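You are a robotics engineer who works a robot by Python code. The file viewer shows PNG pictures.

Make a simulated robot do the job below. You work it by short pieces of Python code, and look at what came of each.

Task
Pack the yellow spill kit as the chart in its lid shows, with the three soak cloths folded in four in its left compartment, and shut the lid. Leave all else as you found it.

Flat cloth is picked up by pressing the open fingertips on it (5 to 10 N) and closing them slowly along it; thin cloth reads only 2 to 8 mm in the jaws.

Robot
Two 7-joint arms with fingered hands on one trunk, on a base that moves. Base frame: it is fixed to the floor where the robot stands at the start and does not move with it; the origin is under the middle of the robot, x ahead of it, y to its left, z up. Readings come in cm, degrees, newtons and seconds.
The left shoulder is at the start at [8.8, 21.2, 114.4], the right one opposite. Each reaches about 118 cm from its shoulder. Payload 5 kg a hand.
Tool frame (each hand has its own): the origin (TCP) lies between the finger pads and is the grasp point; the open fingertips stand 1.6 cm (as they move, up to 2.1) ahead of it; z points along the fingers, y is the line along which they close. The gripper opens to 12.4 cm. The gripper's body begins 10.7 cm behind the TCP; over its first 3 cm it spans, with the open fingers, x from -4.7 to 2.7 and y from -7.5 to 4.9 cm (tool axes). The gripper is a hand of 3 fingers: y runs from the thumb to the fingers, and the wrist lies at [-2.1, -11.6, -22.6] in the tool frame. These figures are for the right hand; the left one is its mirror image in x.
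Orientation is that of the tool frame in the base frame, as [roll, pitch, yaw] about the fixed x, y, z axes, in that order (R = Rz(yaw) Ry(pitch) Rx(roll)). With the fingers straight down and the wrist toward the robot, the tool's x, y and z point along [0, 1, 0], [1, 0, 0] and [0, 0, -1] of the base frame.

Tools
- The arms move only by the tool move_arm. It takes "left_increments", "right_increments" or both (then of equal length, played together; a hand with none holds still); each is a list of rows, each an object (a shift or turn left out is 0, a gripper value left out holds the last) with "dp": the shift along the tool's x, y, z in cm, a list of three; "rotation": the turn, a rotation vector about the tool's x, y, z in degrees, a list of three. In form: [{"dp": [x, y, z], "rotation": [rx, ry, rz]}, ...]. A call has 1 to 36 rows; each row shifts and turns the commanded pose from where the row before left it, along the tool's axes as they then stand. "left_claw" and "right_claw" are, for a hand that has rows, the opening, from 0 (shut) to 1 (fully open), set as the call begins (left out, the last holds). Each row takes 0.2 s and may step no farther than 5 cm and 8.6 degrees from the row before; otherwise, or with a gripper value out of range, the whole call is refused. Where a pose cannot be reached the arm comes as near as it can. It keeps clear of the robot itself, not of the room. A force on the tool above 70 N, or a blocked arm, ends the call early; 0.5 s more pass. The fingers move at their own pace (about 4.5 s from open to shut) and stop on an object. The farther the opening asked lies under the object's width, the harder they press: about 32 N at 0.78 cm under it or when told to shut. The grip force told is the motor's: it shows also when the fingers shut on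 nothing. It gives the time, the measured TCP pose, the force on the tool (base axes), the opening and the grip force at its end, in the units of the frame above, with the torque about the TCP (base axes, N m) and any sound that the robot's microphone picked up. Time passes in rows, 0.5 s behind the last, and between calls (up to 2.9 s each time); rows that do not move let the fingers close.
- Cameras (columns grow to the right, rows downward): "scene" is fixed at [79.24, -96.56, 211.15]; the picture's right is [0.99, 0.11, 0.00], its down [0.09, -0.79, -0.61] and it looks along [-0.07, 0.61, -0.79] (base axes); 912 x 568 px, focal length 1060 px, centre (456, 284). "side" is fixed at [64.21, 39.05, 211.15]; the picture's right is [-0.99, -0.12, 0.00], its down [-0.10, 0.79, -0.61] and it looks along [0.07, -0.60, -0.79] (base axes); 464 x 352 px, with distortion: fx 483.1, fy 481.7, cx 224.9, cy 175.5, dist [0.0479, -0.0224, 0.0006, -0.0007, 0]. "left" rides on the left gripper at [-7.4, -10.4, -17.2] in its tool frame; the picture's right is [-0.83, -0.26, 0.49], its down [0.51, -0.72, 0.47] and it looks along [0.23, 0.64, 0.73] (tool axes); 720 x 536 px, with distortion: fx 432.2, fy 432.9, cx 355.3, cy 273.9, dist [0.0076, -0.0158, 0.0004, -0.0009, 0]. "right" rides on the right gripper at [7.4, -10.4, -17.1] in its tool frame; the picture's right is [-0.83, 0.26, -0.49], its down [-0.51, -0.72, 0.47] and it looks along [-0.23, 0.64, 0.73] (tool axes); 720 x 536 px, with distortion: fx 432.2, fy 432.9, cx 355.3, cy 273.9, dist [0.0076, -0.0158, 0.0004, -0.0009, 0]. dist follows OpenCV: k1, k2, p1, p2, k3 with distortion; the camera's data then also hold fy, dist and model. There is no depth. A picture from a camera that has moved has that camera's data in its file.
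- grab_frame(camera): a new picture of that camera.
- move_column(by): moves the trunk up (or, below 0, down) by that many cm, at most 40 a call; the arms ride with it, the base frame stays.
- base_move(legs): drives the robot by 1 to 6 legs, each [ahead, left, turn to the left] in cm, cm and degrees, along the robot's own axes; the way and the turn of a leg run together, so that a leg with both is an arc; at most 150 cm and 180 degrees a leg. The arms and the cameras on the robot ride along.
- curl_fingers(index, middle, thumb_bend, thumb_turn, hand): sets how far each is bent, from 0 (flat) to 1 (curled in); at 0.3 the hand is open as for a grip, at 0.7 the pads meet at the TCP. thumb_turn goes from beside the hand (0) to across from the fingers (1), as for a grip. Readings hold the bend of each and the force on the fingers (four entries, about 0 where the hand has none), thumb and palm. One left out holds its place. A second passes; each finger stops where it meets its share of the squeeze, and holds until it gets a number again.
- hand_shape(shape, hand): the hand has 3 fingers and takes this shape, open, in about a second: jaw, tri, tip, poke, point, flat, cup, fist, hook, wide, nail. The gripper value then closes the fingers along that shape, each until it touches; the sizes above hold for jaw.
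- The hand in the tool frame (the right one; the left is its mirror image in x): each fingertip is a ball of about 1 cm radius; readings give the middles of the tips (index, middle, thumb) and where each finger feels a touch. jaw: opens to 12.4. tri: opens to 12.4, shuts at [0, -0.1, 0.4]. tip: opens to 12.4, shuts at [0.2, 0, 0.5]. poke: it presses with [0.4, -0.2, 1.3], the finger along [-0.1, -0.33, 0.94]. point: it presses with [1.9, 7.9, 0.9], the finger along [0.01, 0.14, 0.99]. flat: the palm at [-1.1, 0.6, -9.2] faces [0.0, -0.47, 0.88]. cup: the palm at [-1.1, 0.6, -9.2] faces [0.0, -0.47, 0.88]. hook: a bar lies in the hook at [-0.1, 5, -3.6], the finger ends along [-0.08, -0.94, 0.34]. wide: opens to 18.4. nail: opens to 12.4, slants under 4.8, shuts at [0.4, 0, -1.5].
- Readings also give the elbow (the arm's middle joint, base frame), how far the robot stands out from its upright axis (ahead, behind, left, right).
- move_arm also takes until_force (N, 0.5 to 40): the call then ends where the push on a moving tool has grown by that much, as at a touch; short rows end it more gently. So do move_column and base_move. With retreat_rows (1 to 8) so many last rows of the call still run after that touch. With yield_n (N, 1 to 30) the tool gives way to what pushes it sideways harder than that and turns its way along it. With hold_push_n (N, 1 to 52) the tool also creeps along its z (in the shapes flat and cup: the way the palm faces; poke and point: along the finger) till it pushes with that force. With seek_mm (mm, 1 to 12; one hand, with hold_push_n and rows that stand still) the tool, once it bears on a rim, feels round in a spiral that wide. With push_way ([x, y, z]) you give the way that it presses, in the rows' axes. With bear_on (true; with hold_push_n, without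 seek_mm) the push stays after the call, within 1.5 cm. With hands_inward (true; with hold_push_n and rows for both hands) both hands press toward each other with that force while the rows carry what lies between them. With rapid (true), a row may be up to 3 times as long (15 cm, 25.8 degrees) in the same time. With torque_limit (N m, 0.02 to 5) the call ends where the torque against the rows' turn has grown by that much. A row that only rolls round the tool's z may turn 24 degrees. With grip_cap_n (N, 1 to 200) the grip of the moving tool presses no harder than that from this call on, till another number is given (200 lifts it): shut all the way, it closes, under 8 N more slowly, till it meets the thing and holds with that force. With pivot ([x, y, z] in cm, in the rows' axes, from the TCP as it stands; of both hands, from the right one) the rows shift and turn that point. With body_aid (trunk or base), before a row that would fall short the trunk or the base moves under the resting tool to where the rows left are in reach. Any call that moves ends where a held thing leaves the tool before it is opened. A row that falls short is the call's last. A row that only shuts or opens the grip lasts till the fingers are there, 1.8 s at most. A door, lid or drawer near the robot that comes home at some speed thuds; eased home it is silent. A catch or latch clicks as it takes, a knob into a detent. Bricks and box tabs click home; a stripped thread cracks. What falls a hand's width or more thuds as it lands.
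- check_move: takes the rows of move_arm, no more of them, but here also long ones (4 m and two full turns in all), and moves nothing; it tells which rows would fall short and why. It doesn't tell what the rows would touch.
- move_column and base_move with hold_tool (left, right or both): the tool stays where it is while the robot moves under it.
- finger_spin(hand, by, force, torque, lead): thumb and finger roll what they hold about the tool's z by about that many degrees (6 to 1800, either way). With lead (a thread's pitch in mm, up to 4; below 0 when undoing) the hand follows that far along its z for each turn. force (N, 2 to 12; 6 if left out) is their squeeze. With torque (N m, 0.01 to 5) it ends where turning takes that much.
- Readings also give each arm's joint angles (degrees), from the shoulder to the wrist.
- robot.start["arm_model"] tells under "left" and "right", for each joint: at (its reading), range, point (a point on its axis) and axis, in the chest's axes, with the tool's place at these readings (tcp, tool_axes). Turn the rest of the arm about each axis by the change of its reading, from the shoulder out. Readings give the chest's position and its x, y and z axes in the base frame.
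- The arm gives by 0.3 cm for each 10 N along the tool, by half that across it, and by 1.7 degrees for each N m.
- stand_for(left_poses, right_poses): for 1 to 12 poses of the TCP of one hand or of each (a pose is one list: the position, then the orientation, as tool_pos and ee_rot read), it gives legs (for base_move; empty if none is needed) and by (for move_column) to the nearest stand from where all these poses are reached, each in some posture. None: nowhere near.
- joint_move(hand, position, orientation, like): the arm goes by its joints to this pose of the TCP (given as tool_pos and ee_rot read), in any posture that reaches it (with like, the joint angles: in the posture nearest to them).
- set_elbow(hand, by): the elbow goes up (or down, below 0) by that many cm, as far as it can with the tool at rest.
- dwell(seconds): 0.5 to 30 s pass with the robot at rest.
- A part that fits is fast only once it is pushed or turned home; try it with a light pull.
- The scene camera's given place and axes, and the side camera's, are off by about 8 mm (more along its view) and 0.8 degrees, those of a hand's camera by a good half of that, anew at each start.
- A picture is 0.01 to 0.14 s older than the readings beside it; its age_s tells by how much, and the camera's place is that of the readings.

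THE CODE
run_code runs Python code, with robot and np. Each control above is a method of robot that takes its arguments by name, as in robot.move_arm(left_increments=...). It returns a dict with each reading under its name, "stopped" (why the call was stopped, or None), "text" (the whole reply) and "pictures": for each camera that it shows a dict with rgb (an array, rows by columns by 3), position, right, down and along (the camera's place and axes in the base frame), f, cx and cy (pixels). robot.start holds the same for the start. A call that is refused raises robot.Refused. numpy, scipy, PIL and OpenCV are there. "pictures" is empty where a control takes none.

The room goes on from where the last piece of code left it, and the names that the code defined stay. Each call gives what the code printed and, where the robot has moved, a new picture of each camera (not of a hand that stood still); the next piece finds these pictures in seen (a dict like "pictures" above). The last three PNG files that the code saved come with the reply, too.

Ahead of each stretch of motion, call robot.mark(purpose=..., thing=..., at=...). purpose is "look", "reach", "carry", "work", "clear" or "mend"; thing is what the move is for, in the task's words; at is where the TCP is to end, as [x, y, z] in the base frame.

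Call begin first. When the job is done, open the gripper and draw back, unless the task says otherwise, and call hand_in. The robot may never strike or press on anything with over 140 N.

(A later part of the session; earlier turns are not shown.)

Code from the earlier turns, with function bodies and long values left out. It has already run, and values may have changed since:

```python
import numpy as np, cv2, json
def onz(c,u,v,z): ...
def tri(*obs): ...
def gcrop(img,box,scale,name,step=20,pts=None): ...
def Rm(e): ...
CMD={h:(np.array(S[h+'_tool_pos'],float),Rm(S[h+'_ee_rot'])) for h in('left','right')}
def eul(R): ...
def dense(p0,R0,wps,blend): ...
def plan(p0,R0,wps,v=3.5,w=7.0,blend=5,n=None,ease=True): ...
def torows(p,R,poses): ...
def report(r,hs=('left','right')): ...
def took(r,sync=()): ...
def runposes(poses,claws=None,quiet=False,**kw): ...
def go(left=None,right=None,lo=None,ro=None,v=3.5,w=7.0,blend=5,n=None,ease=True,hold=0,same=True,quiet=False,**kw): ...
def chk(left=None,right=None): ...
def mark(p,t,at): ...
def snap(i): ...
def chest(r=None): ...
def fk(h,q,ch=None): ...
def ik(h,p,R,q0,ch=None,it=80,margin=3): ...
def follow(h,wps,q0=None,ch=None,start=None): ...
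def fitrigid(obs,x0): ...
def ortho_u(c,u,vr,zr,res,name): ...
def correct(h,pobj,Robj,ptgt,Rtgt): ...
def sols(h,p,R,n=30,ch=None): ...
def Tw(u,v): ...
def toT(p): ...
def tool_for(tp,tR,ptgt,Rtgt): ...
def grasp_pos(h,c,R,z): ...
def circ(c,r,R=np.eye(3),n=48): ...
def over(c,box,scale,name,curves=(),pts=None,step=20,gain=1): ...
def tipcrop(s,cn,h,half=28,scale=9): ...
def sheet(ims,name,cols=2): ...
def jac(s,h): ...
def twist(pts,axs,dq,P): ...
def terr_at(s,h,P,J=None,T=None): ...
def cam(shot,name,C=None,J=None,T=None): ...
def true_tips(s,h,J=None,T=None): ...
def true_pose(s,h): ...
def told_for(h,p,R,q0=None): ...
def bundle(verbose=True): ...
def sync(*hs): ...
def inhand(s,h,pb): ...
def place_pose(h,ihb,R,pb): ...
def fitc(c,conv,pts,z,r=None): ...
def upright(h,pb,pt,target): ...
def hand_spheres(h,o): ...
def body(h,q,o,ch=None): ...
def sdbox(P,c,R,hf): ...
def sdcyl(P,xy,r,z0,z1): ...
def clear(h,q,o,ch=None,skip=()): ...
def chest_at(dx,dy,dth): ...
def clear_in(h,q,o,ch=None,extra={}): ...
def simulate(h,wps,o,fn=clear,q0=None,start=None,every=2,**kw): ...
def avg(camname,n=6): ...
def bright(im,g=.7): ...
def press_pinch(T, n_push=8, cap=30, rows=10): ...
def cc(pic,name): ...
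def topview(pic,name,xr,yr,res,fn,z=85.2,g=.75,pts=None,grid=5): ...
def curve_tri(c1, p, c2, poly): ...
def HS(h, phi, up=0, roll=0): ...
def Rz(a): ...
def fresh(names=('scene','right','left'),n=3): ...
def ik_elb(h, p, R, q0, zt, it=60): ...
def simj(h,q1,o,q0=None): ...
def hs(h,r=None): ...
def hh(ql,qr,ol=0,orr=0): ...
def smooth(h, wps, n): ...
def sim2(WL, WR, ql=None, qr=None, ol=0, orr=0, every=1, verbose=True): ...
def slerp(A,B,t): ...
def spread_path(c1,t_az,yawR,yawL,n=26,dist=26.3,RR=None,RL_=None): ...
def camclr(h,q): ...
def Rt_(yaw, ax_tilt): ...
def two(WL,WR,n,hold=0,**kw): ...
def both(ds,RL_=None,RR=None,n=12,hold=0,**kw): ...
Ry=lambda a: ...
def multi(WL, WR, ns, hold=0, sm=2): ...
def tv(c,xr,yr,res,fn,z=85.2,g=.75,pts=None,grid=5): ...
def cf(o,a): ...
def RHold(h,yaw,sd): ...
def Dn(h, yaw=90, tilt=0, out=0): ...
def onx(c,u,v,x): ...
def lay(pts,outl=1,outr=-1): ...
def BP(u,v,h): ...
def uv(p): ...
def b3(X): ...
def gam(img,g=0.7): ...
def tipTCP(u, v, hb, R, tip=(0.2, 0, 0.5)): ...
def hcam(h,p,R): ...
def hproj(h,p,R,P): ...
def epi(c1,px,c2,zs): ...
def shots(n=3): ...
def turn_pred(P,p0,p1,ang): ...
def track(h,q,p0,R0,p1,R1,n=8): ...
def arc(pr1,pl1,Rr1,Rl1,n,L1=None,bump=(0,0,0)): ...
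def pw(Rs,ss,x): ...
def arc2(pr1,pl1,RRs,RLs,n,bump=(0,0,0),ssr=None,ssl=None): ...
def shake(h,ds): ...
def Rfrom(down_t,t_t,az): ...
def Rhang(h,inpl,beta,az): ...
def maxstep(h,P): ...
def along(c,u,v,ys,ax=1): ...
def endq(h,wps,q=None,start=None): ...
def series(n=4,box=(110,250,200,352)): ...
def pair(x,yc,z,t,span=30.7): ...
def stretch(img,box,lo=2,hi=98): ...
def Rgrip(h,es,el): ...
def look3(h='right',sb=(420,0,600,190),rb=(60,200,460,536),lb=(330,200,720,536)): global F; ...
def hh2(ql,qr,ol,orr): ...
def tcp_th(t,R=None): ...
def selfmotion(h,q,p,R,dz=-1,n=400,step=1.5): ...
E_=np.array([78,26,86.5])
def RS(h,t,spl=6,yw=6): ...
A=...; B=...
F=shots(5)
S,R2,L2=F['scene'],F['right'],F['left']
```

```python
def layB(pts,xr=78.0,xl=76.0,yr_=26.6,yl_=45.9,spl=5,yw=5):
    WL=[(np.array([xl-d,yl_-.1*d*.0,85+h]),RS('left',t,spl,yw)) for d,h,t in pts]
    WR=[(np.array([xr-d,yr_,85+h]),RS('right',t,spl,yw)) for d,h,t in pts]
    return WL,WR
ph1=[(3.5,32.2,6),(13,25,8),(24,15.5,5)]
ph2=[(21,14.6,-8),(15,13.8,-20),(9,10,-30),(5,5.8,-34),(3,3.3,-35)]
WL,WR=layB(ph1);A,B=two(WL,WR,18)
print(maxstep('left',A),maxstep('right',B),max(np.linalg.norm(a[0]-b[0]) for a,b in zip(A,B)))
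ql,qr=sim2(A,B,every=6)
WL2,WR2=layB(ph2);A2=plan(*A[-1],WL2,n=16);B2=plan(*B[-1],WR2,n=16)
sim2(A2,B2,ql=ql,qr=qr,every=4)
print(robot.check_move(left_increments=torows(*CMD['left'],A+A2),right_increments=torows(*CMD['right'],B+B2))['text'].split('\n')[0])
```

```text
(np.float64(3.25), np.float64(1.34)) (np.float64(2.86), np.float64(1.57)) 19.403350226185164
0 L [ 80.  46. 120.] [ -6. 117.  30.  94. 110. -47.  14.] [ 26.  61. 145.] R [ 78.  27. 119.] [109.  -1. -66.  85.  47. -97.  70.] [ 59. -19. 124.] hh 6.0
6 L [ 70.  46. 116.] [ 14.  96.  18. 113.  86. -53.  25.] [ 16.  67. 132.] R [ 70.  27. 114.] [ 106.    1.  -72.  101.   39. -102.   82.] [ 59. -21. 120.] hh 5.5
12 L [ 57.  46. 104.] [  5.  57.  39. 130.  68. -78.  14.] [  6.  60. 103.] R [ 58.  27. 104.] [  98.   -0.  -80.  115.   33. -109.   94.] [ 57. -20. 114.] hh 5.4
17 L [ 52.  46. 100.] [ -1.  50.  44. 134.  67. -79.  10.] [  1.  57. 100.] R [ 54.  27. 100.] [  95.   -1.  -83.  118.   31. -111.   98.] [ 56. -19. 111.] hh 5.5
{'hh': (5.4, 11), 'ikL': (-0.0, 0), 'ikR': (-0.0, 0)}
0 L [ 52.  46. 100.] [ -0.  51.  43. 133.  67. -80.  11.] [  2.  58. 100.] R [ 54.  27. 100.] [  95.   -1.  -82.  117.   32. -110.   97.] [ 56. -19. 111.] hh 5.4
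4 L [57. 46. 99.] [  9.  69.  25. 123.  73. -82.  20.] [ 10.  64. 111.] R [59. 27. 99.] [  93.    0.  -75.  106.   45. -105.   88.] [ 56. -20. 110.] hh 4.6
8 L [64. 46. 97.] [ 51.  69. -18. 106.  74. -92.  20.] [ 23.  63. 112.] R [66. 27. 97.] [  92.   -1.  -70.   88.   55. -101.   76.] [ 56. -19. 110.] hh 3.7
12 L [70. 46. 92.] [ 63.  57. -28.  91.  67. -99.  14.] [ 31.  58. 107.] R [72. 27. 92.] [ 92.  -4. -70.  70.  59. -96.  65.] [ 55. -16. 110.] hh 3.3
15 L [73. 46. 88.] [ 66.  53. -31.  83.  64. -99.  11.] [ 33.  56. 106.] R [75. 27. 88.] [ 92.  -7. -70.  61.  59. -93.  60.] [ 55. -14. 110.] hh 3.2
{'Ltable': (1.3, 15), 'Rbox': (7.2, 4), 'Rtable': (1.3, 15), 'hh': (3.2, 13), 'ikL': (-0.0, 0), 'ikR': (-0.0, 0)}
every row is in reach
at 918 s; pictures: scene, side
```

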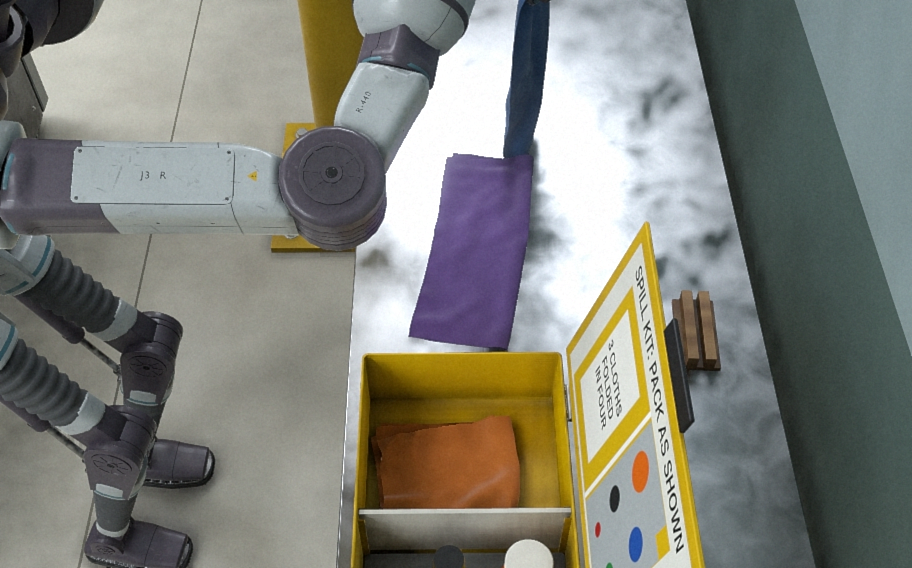

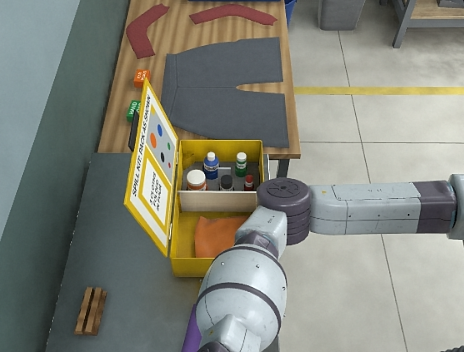

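```python
ph1=[(3.5,32.2,4),(13,25,3),(23.5,16,-1)]
WL,WR=layB(ph1);A,B=two(WL,WR,18)
print(endq('right',WR)[:3],endq('left',WL)[:3])
mark('work','blue soak cloth',B[-1][0])
r=runposes({'left':A,'right':B})
F=shots(3)
gcrop(gam(F['scene']['rgb']),(340,0,580,200),4.3,'a.png',step=10)
```

```text
(array([  94.49,   -0.77,  -79.82,  115.1 ,   37.23, -109.84,   95.77]), np.float64(0.0), np.float64(9.6)) (array([  1.75,  54.97,  40.78, 131.74,  68.68, -83.97,  13.87]), np.float64(0.0), np.float64(6.2))
left pos [ 52.43  45.83 100.98] rot [-178.8    4.9   85.1] F [ 1.1  0.9 -0.7] T [-0.18  0.14 -0.18] open 0.0 grip 30.3 elb [  3.  60. 103.] q [ -0.  56.  41. 132.  69. -82.  15.]
right pos [ 54.62  26.57 101.07] rot [-179.2   -5.1   94.7] F [-0.3  0.  -0.3] T [ 0.02 -0.05 -0.02] open 0.0 grip 29.8 elb [ 58. -20. 120.] q [ 106.    0.  -88.  115.   46. -102.  105.]
  | left joints allow a turn about the tool's z of: [200.0, -80.0] | right joints allow a turn about the tool's z of: [70.0, -260.0]
at 923 s; pictures: scene, right, left, side, a.png
```

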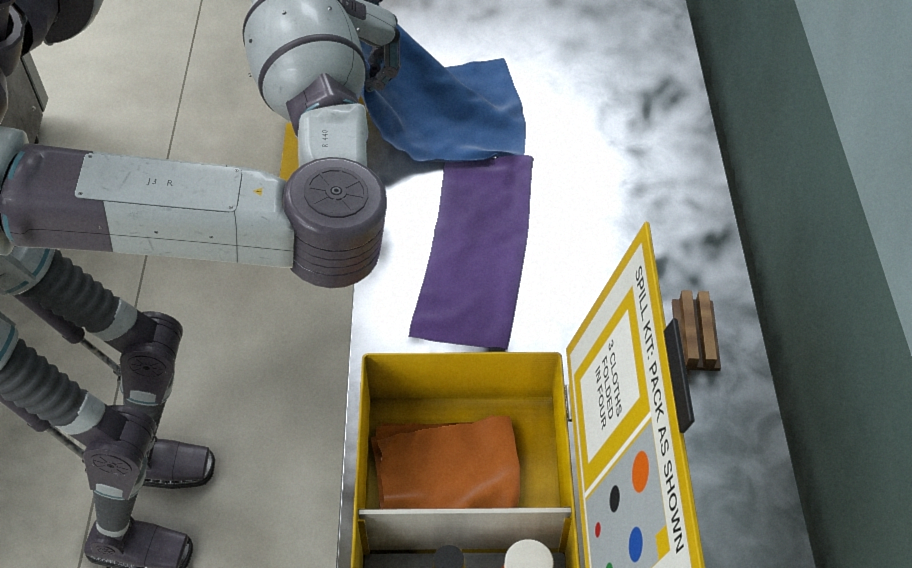

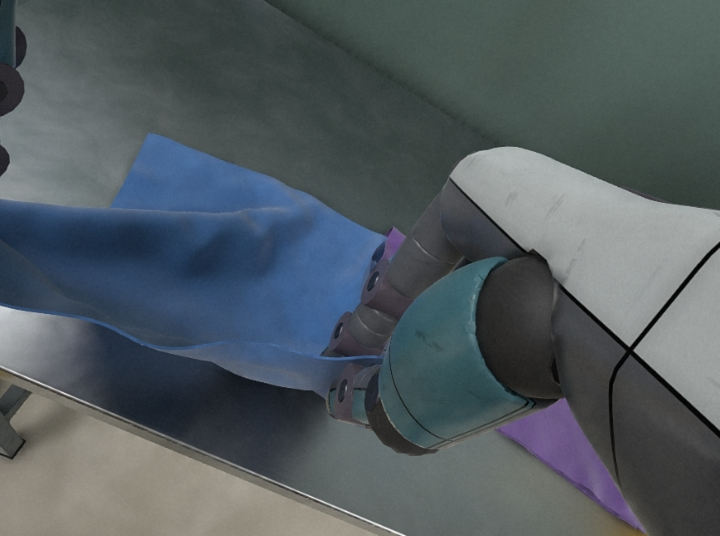

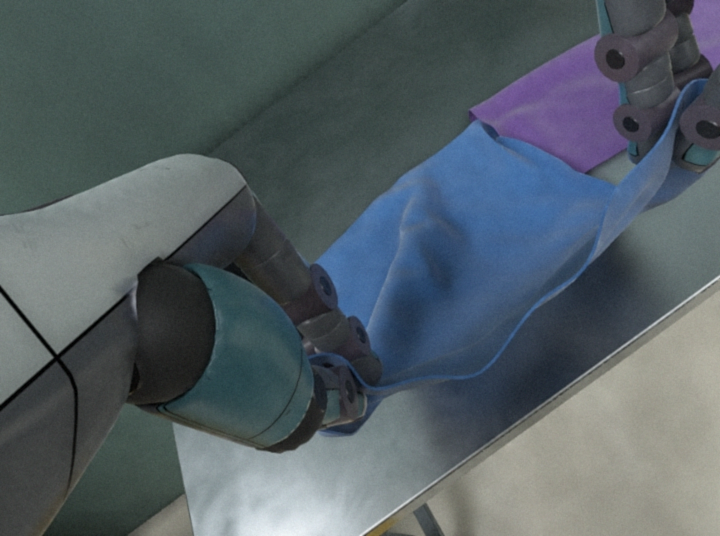

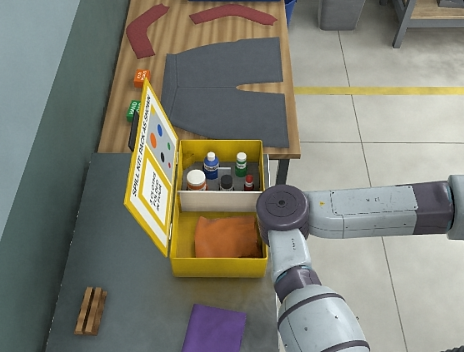

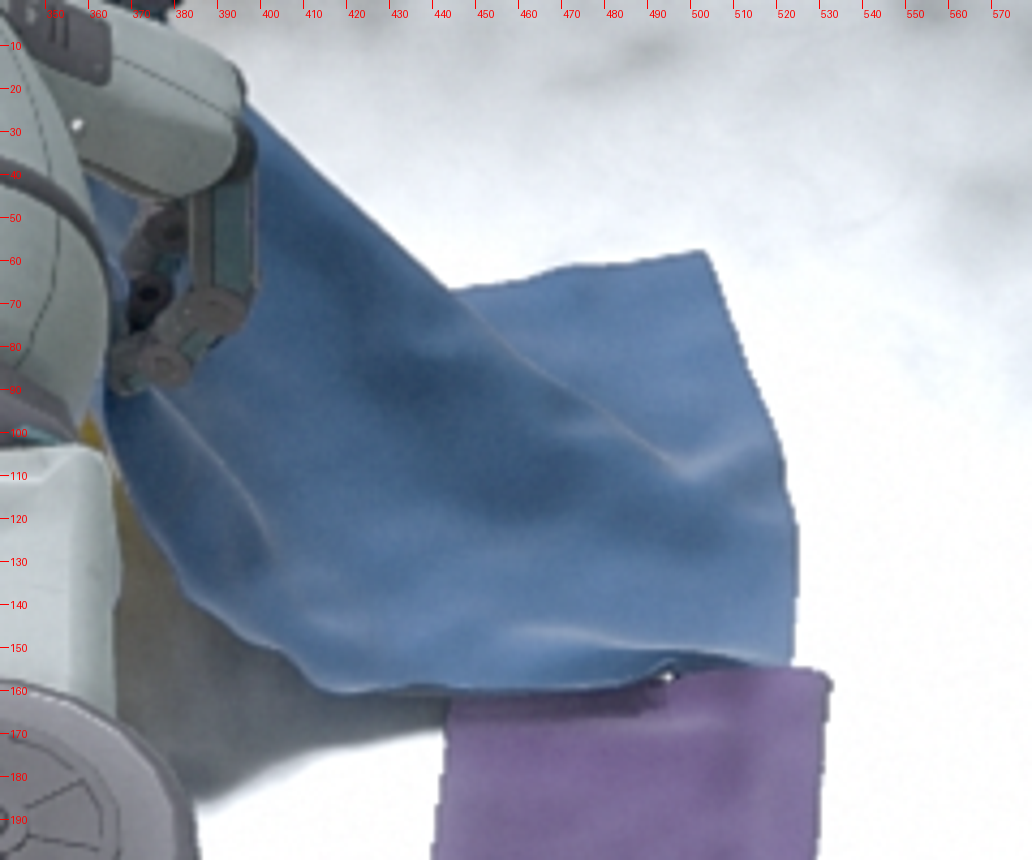

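```python
F=shots(5);S,R2,L2=F['scene'],F['right'],F['left']
print('Y',tri((S,504,58),(R2,152,132)))
for p in [(112,207),(132,170)]: print('left edge',onz(R2,*p,85.3).round(1))
for p in [(200,150),(240,167),(300,190),(340,213),(385,235)]: print('lower',onz(R2,*p,85.4).round(1))
for p in [(504,58),(475,61),(445,67),(512,82),(521,103),(525,125),(524,153)]: print('S',p,onz(S,*p,85.4).round(1))
for p in [(490,157),(450,160),(418,160)]: print('S right edge',p,onz(S,*p,86).round(1))
print('ridge',tri((S,497,108),(R2,245,213)),tri((S,497,108),(L2,412,200)))
gcrop(stretch(R2['rgb'],(60,220,330,350),1,99),(0,110,420,430),2.6,'a.png')
gcrop(stretch(L2['rgb'],(400,200,580,330),1,99),(290,60,720,460),2.5,'b.png')
```

```text
Y (array([74.43, 51.05, 85.33]), [0.06, 0.06])
left edge [64.9 47.9 85.3]
left edge [69.3 49.4 85.3]
lower [75.9 46.7 85.4]
lower [76.9 42.6 85.4]
lower [78.8 36.3 85.4]
lower [79.2 31.4 85.4]
lower [80.2 25.8 85.4]
S (504, 58) [74.4 50.9 85.4]
S (475, 61) [69.3 49.6 85.4]
S (445, 67) [64.1 47.4 85.4]
S (512, 82) [76.2 44.7 85.4]
S (521, 103) [78.1 39.5 85.4]
S (525, 125) [79.1 34.2 85.4]
S (524, 153) [79.3 27.5 85.4]
S right edge (490, 157) [73.8 25.5 86. ]
S right edge (450, 160) [67.3 24.2 86. ]
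S right edge (418, 160) [62.1 23.7 86. ]
ridge (array([73.88, 39.77, 83.38]), [0.2, 0.2]) (array([74.  , 36.36, 86.58]), [0.2, 0.2])
at 923 s; pictures: a.png, b.png
```

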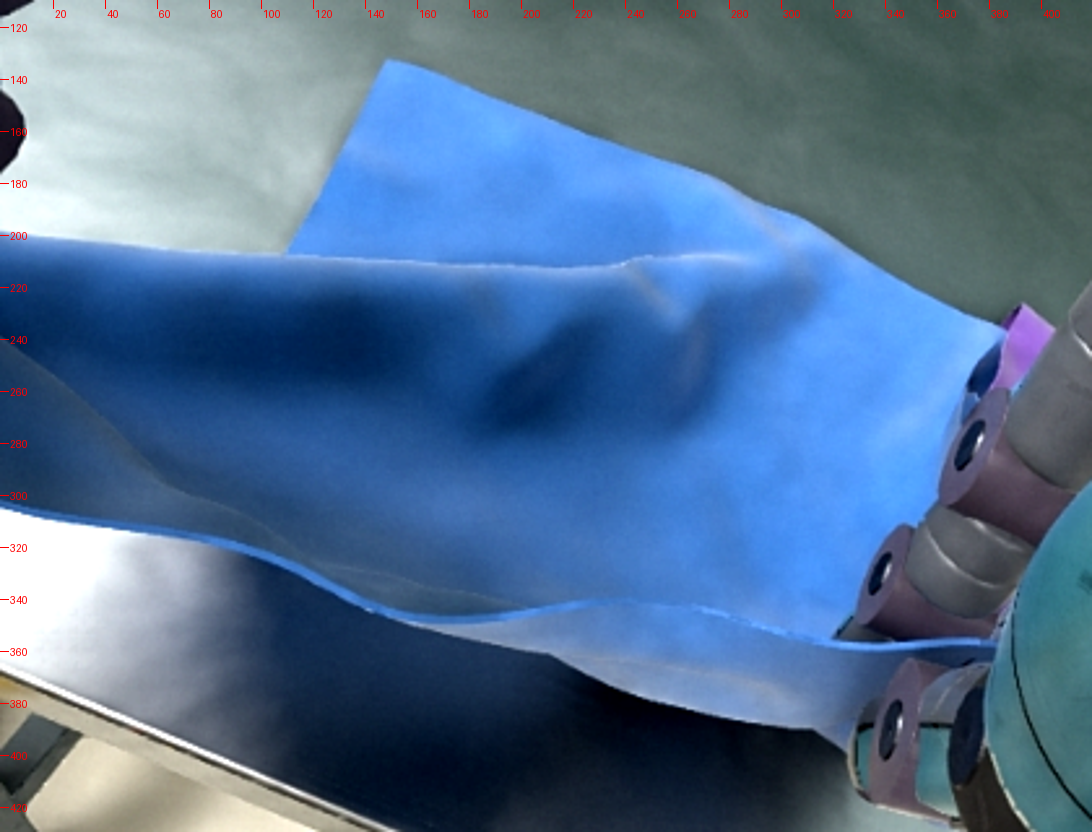

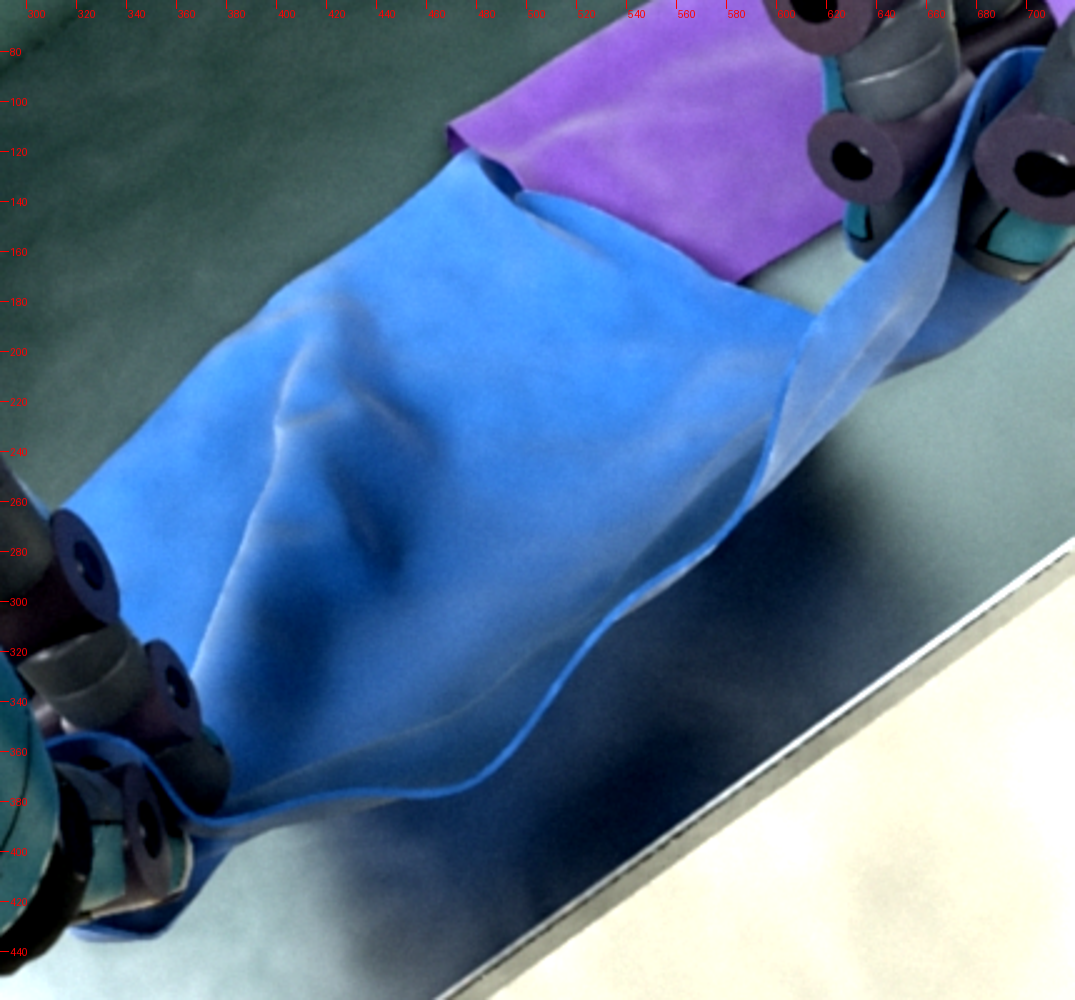

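```python
def layT(pts,th,V=(78.4,23.5),ins=3.0,span=19.5,spl=5,yw=5,dl=0):
    e1=np.array([-np.cos(np.radians(th)),-np.sin(np.radians(th)),0]);e2=np.array([-np.sin(np.radians(th)),np.cos(np.radians(th)),0]);o=np.array([*V,85.])
    Zt=Rm([0,0,th])
    WL=[(o+e1*(d+dl)+e2*(ins+span)+[0,0,h],Zt@RS('left',t,spl,yw)) for d,h,t in pts]
    WR=[(o+e1*d+e2*ins+[0,0,h],Zt@RS('right',t,spl,yw)) for d,h,t in pts]
    return WL,WR
WL,WR=layT([(12,25.5,-2)],11);A1,B1=two(WL,WR,10)
WL,WR=layT([(23,16.3,-4)],11);A2=plan(*A1[-1],WL,n=10);B2=plan(*B1[-1],WR,n=10)
A,B=A1+A2,B1+B2
print(maxstep('left',A),maxstep('right',B),max(np.linalg.norm(a[0]-b[0]) for a,b in zip(A,B)),A[-1][0],B[-1][0])
ql,qr=sim2(A,B,every=9)
print(robot.check_move(left_increments=torows(*CMD['left'],A),right_increments=torows(*CMD['right'],B))['text'].split('\n')[0],camclr('left',ql),camclr('right',qr))
```

```text
(np.float64(2.26), np.float64(1.79)) (np.float64(2.46), np.float64(1.79)) 19.5 [ 51.53  41.2  101.3 ] [ 55.25  22.06 101.3 ]
0 L [ 53.  46. 101.] [  0.  57.  41. 132.  69. -82.  15.] [  4.  60. 104.] R [ 55.  27. 101.] [ 106.    1.  -88.  115.   47. -101.  104.] [ 58. -20. 120.] hh 5.1
9 L [ 62.  43. 110.] [ 16.  82.  22. 125.  73. -75.  41.] [ 14.  67. 121.] R [ 66.  24. 110.] [112.   8. -80. 106.  56. -89.  80.] [ 59. -26. 125.] hh 5.1
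18 L [ 52.  41. 102.] [  2.  60.  35. 138.  62. -87.  35.] [  6.  62. 106.] R [ 56.  22. 102.] [106.   9. -86. 119.  51. -93.  92.] [ 58. -27. 120.] hh 5.0
19 L [ 52.  41. 101.] [  2.  60.  36. 139.  62. -87.  35.] [  5.  61. 105.] R [ 55.  22. 101.] [106.   9. -86. 119.  50. -93.  93.] [ 58. -27. 120.] hh 5.0
{'hh': (5.0, 13), 'ikL': (-0.0, 0), 'ikR': (-0.0, 0)}
every row is in reach 7.8 10.4
at 923 s; pictures: scene, side
```

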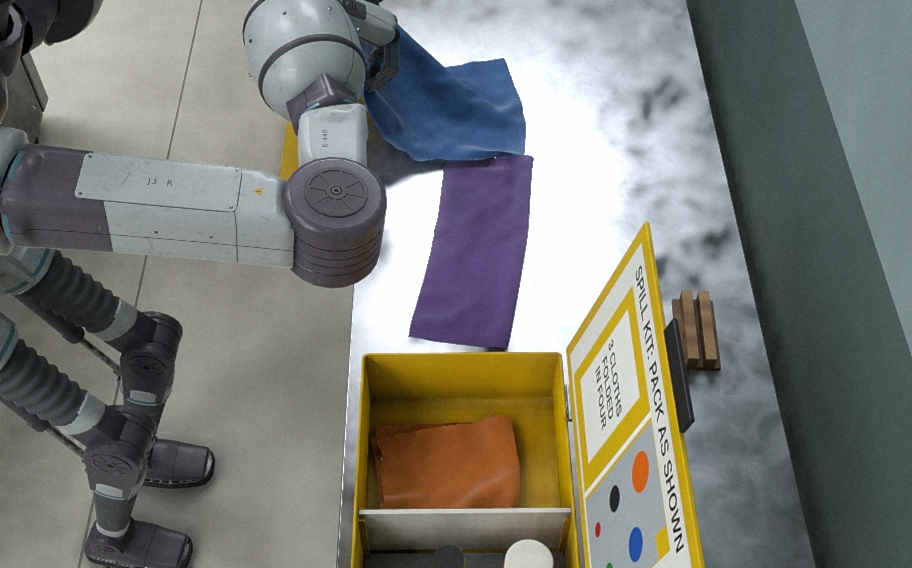

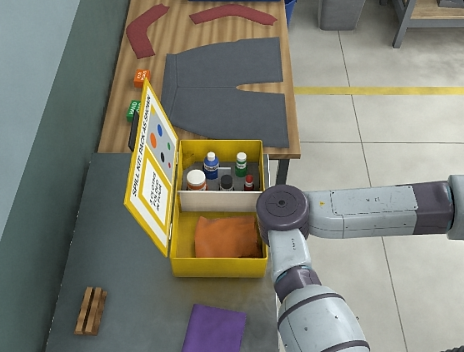

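```python
mark('mend','blue soak cloth',B1[-1][0])
r=runposes({'left':A1,'right':B1})
F=shots(4)
gcrop(gam(F['scene']['rgb']),(340,0,580,200),4.3,'a.png',step=10)
```

```text
left pos [ 62.21  43.23 110.49] rot [-178.1    4.9   96.2] F [ 1.2  1.  -0.6] T [-0.18  0.16 -0.18] open 0.0 grip 30.1 elb [ 14.  67. 121.] q [ 16.  82.  22. 126.  72. -76.  41.]
right pos [ 66.15  24.1  110.59] rot [-178.1   -4.9  105.8] F [ 0.  -0.5 -0.1] T [0.09 0.02 0.  ] open 0.0 grip 30.6 elb [ 59. -26. 126.] q [112.   8. -80. 106.  56. -90.  80.]
  | left joints allow a turn about the tool's z of: [210.0, -150.0] | right joints allow a turn about the tool's z of: [110.0, -230.0]
at 925 s; pictures: scene, right, left, side, a.png
```

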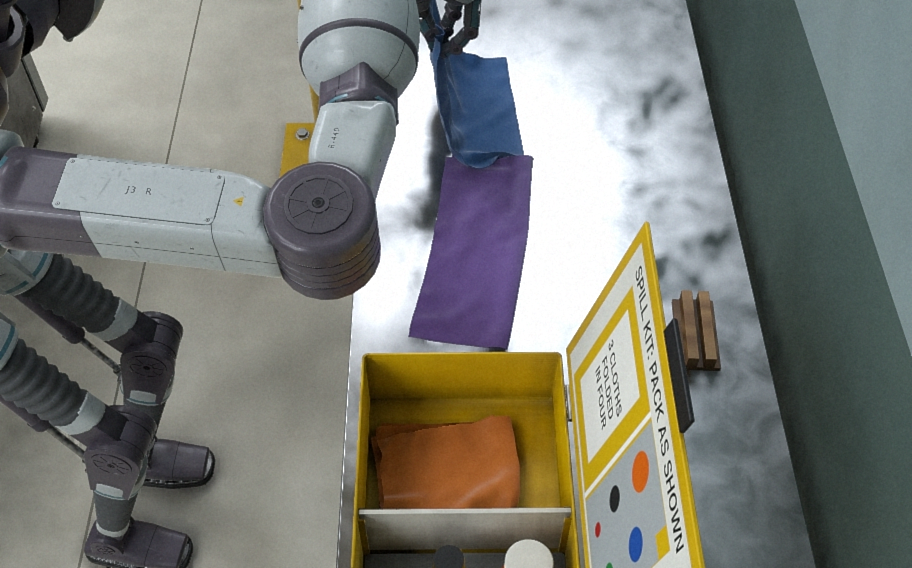

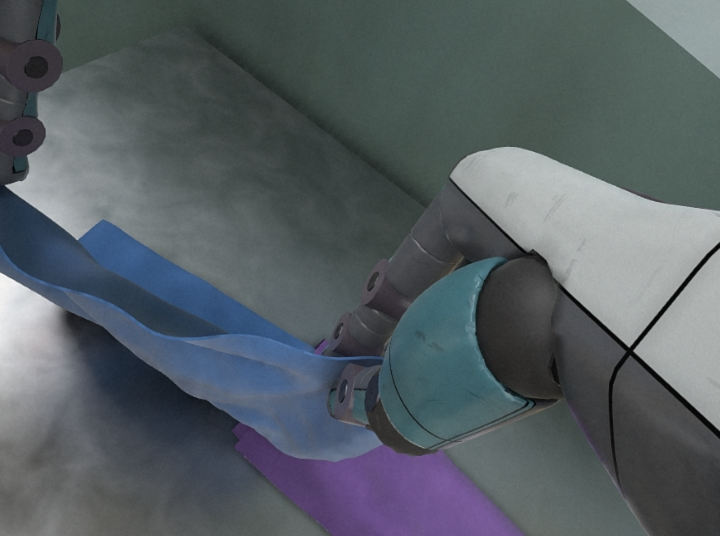

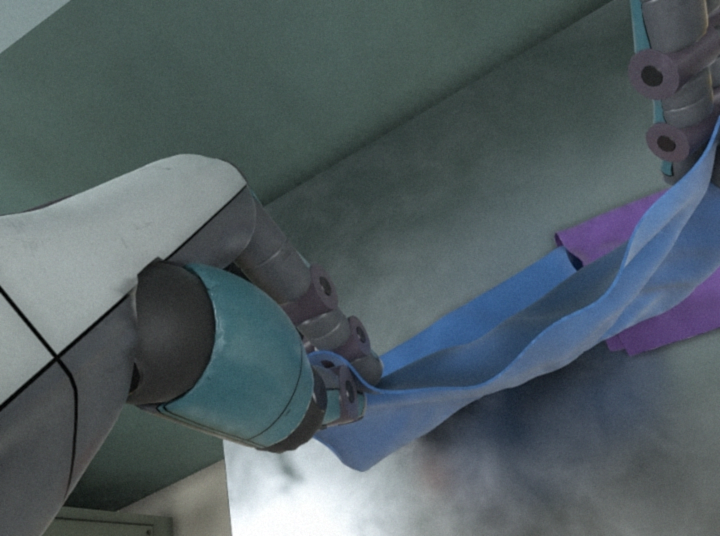

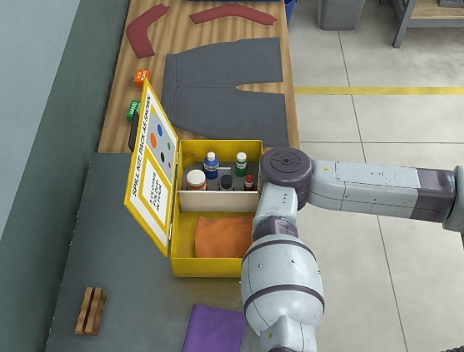

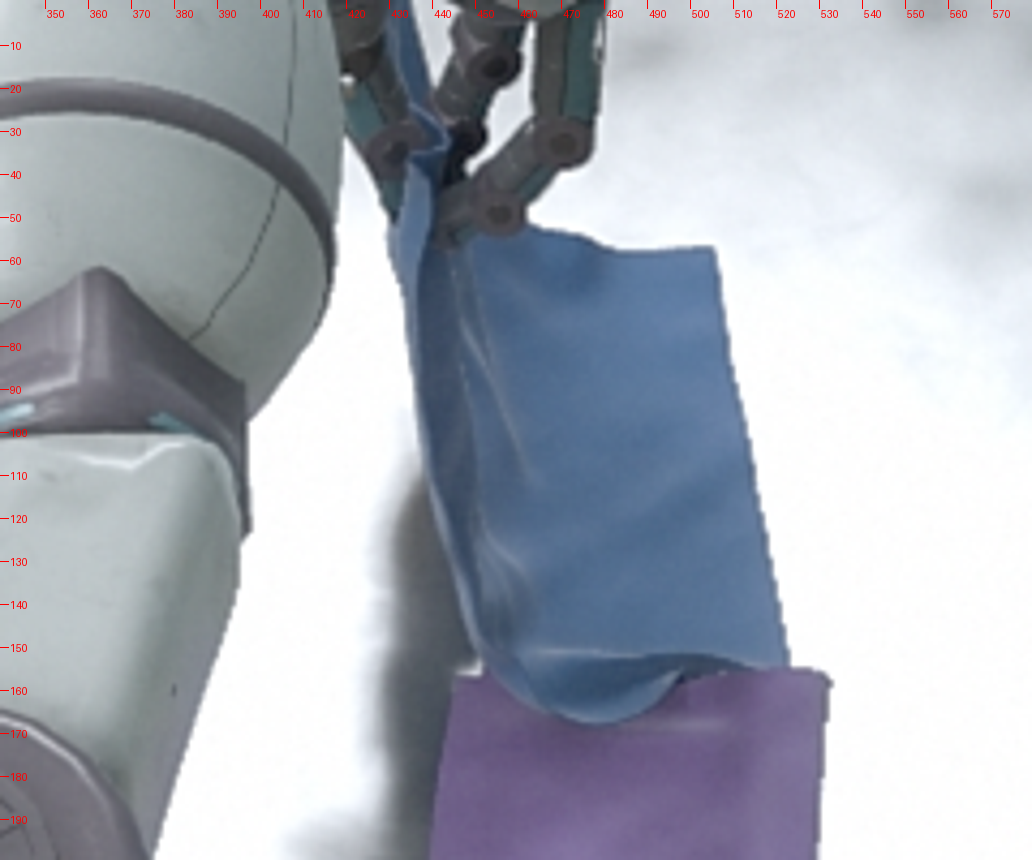

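```python
WL,WR=layT([(23,16.3,-4)],10.5);A,B=two(WL,WR,10)
mark('work','blue soak cloth',B[-1][0])
r=runposes({'left':A,'right':B})
F=shots(4);S,R2,L2=F['scene'],F['right'],F['left']
gcrop(gam(F['scene']['rgb']),(340,0,580,200),4.3,'a.png',step=10)
```

```text
left pos [ 51.61  41.38 101.33] rot [-175.9    5.    96. ] F [ 1.2  0.6 -0.3] T [-0.12  0.17 -0.15] open 0.0 grip 29.5 elb [  5.  62. 105.] q [  1.  60.  36. 138.  62. -87.  35.]
right pos [ 55.37  22.22 101.34] rot [-176.1   -4.7  105.2] F [ 0.2 -0.1 -0.1] T [0.05 0.04 0.01] open 0.0 grip 30.4 elb [ 58. -27. 120.] q [106.   8. -86. 119.  50. -94.  93.]
  | left joints allow a turn about the tool's z of: [220.0, -60.0] | right joints allow a turn about the tool's z of: [80.0, -250.0]
at 928 s; pictures: scene, right, left, side, a.png
```

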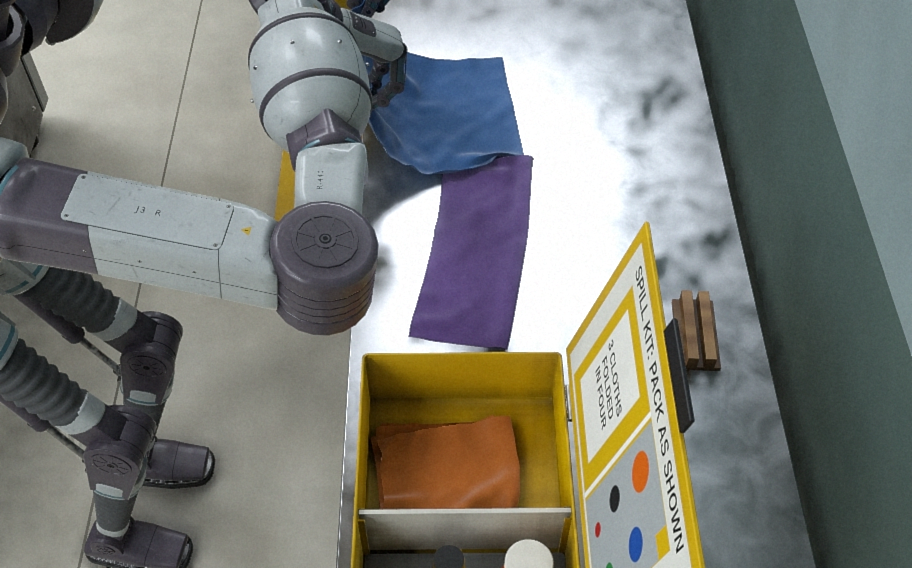

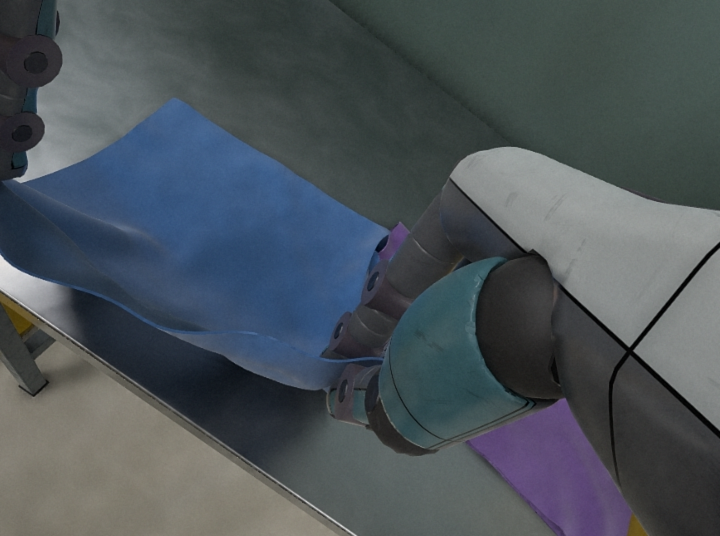

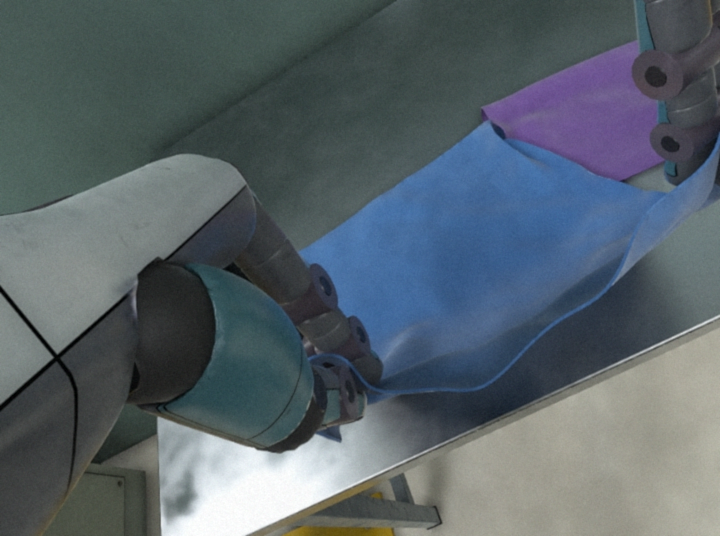

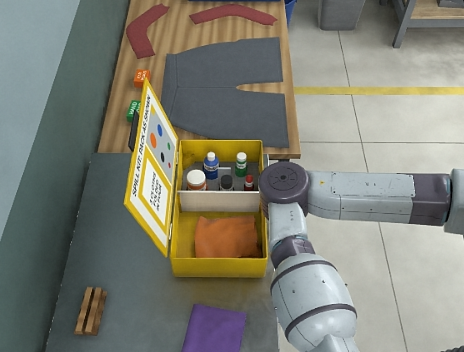

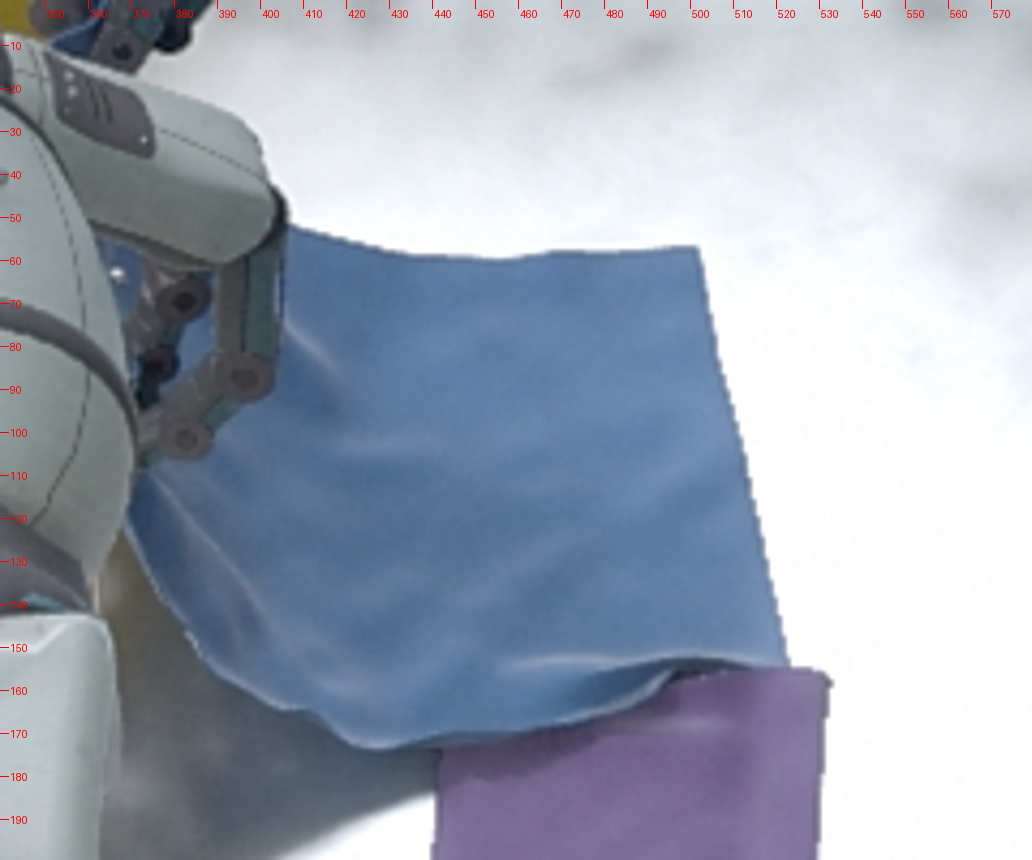

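```python
Yc=onz(S,502,57,85.4);E2=onz(S,523,153,85.5);print(Yc,E2,onz(R2,175,98,85.4),onz(R2,385,230,85.5))
for p in [(455,60),(430,58)]: print(onz(S,*p,85.5).round(1))
for p in [(480,166),(445,172),(425,174)]: print(onz(S,*p,86.3).round(1))
th=np.degrees(np.arctan2(E2[0]-Yc[0],Yc[1]-E2[1]));V_=(E2[0]+(E2[1]-23.6)*np.tan(np.radians(th)),23.6);print(th,V_)
ph2=[(21,14.8,-10),(15,13.8,-20),(9,10,-29),(5,5.8,-33),(2.9,3.4,-35)]
WL,WR=layT(ph2,th-1,V=V_,ins=3.5,span=19.7,spl=5,yw=6);A,B=two(WL,WR,20)
print(maxstep('left',A),maxstep('right',B),A[-1][0],B[-1][0])
ql,qr=sim2(A,B,every=6)
print(robot.check_move(left_increments=torows(*CMD['left'],A),right_increments=torows(*CMD['right'],B))['text'].split('\n')[0],camclr('left',ql),camclr('right',qr))
```

```text
[74.03 51.11 85.4 ] [79.1  27.43 85.5 ] [73.79 51.16 85.4 ] [79.28 26.19 85.5 ]
[65.7 49.4 85.5]
[61.3 49.5 85.5]
[72.3 23.  86.3]
[66.8 21.1 86.3]
[63.6 20.4 86.3]
12.089488671085517 (np.float64(79.92404551557281), 23.6)
(np.float64(2.12), np.float64(3.02)) (np.float64(2.13), np.float64(3.06)) [72.62 45.81 88.4 ] [76.4  26.48 88.4 ]
0 L [ 52.  42. 101.] [  2.  60.  35. 138.  62. -86.  35.] [  5.  62. 106.] R [ 56.  22. 101.] [105.   9. -86. 119.  50. -94.  92.] [ 58. -27. 120.] hh 5.0
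6 L [58. 43. 99.] [ 15.  78.  13. 124.  72. -79.  39.] [ 13.  66. 117.] R [62. 24. 99.] [104.   7. -84. 104.  61. -88.  80.] [ 58. -26. 119.] hh 4.7
12 L [68. 45. 93.] [ 58.  61. -24.  98.  68. -97.  27.] [ 27.  60. 108.] R [72. 26. 93.] [102.  -1. -83.  73.  73. -86.  58.] [ 58. -19. 117.] hh 3.6
18 L [72. 46. 89.] [ 64.  54. -29.  86.  64. -98.  22.] [ 32.  57. 106.] R [76. 26. 89.] [100.  -7. -84.  56.  75. -84.  48.] [ 57. -14. 116.] hh 3.3
19 L [73. 46. 88.] [ 64.  54. -30.  85.  64. -98.  21.] [ 32.  57. 106.] R [76. 26. 88.] [100.  -7. -84.  55.  75. -84.  47.] [ 57. -14. 116.] hh 3.3
{'Ltable': (1.4, 19), 'Rtable': (1.4, 19), 'hh': (3.3, 16), 'ikL': (-0.0, 0), 'ikR': (-0.0, 0)}
every row is in reach 6.2 8.7
at 928 s; pictures: scene, side
```

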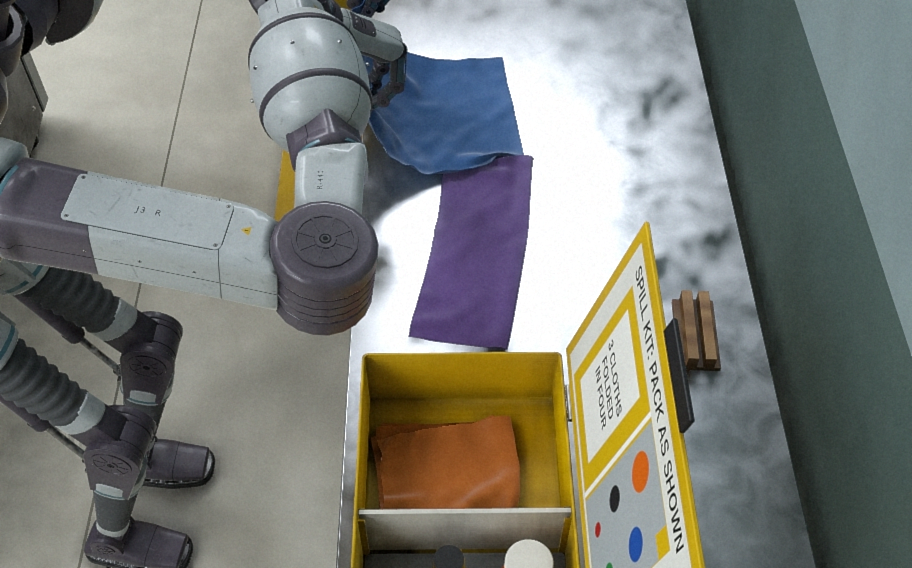

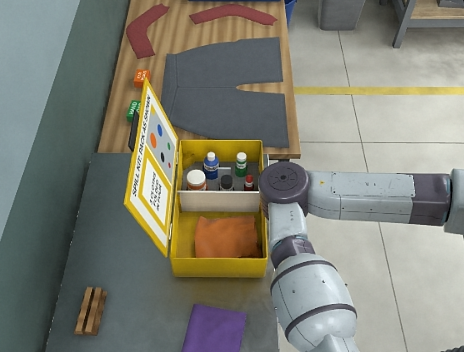

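```python
WR[-1]=(WR[-1][0]+[0,0,.5],WR[-1][1]);A,B=two(WL,WR,20)
mark('work','blue soak cloth',B[-1][0])
r=runposes({'left':A,'right':B})
F=shots(4);S,R2,L2=F['scene'],F['right'],F['left']
gcrop(gam(F['scene']['rgb']),(370,20,580,200),4.8,'a.png',step=10)
```

```text
left pos [72.57 45.85 88.34] rot [-144.8    4.    98.1] F [1.4 0.3 0.1] T [-0.12  0.23 -0.09] open 0.0 grip 30.0 elb [ 32.  57. 106.] q [ 64.  54. -30.  85.  65. -98.  22.]
right pos [76.49 26.4  89.06] rot [-145.1   -3.8  104.2] F [ 1.  -0.4  1. ] T [0.09 0.14 0.  ] open 0.0 grip 29.9 elb [ 57. -14. 117.] q [102.  -7. -86.  55.  78. -83.  48.]
  | left joints allow a turn about the tool's z of: [90.0, -100.0] | right joints allow a turn about the tool's z of: [50.0, -70.0]
at 933 s; pictures: scene, right, left, side, a.png
```

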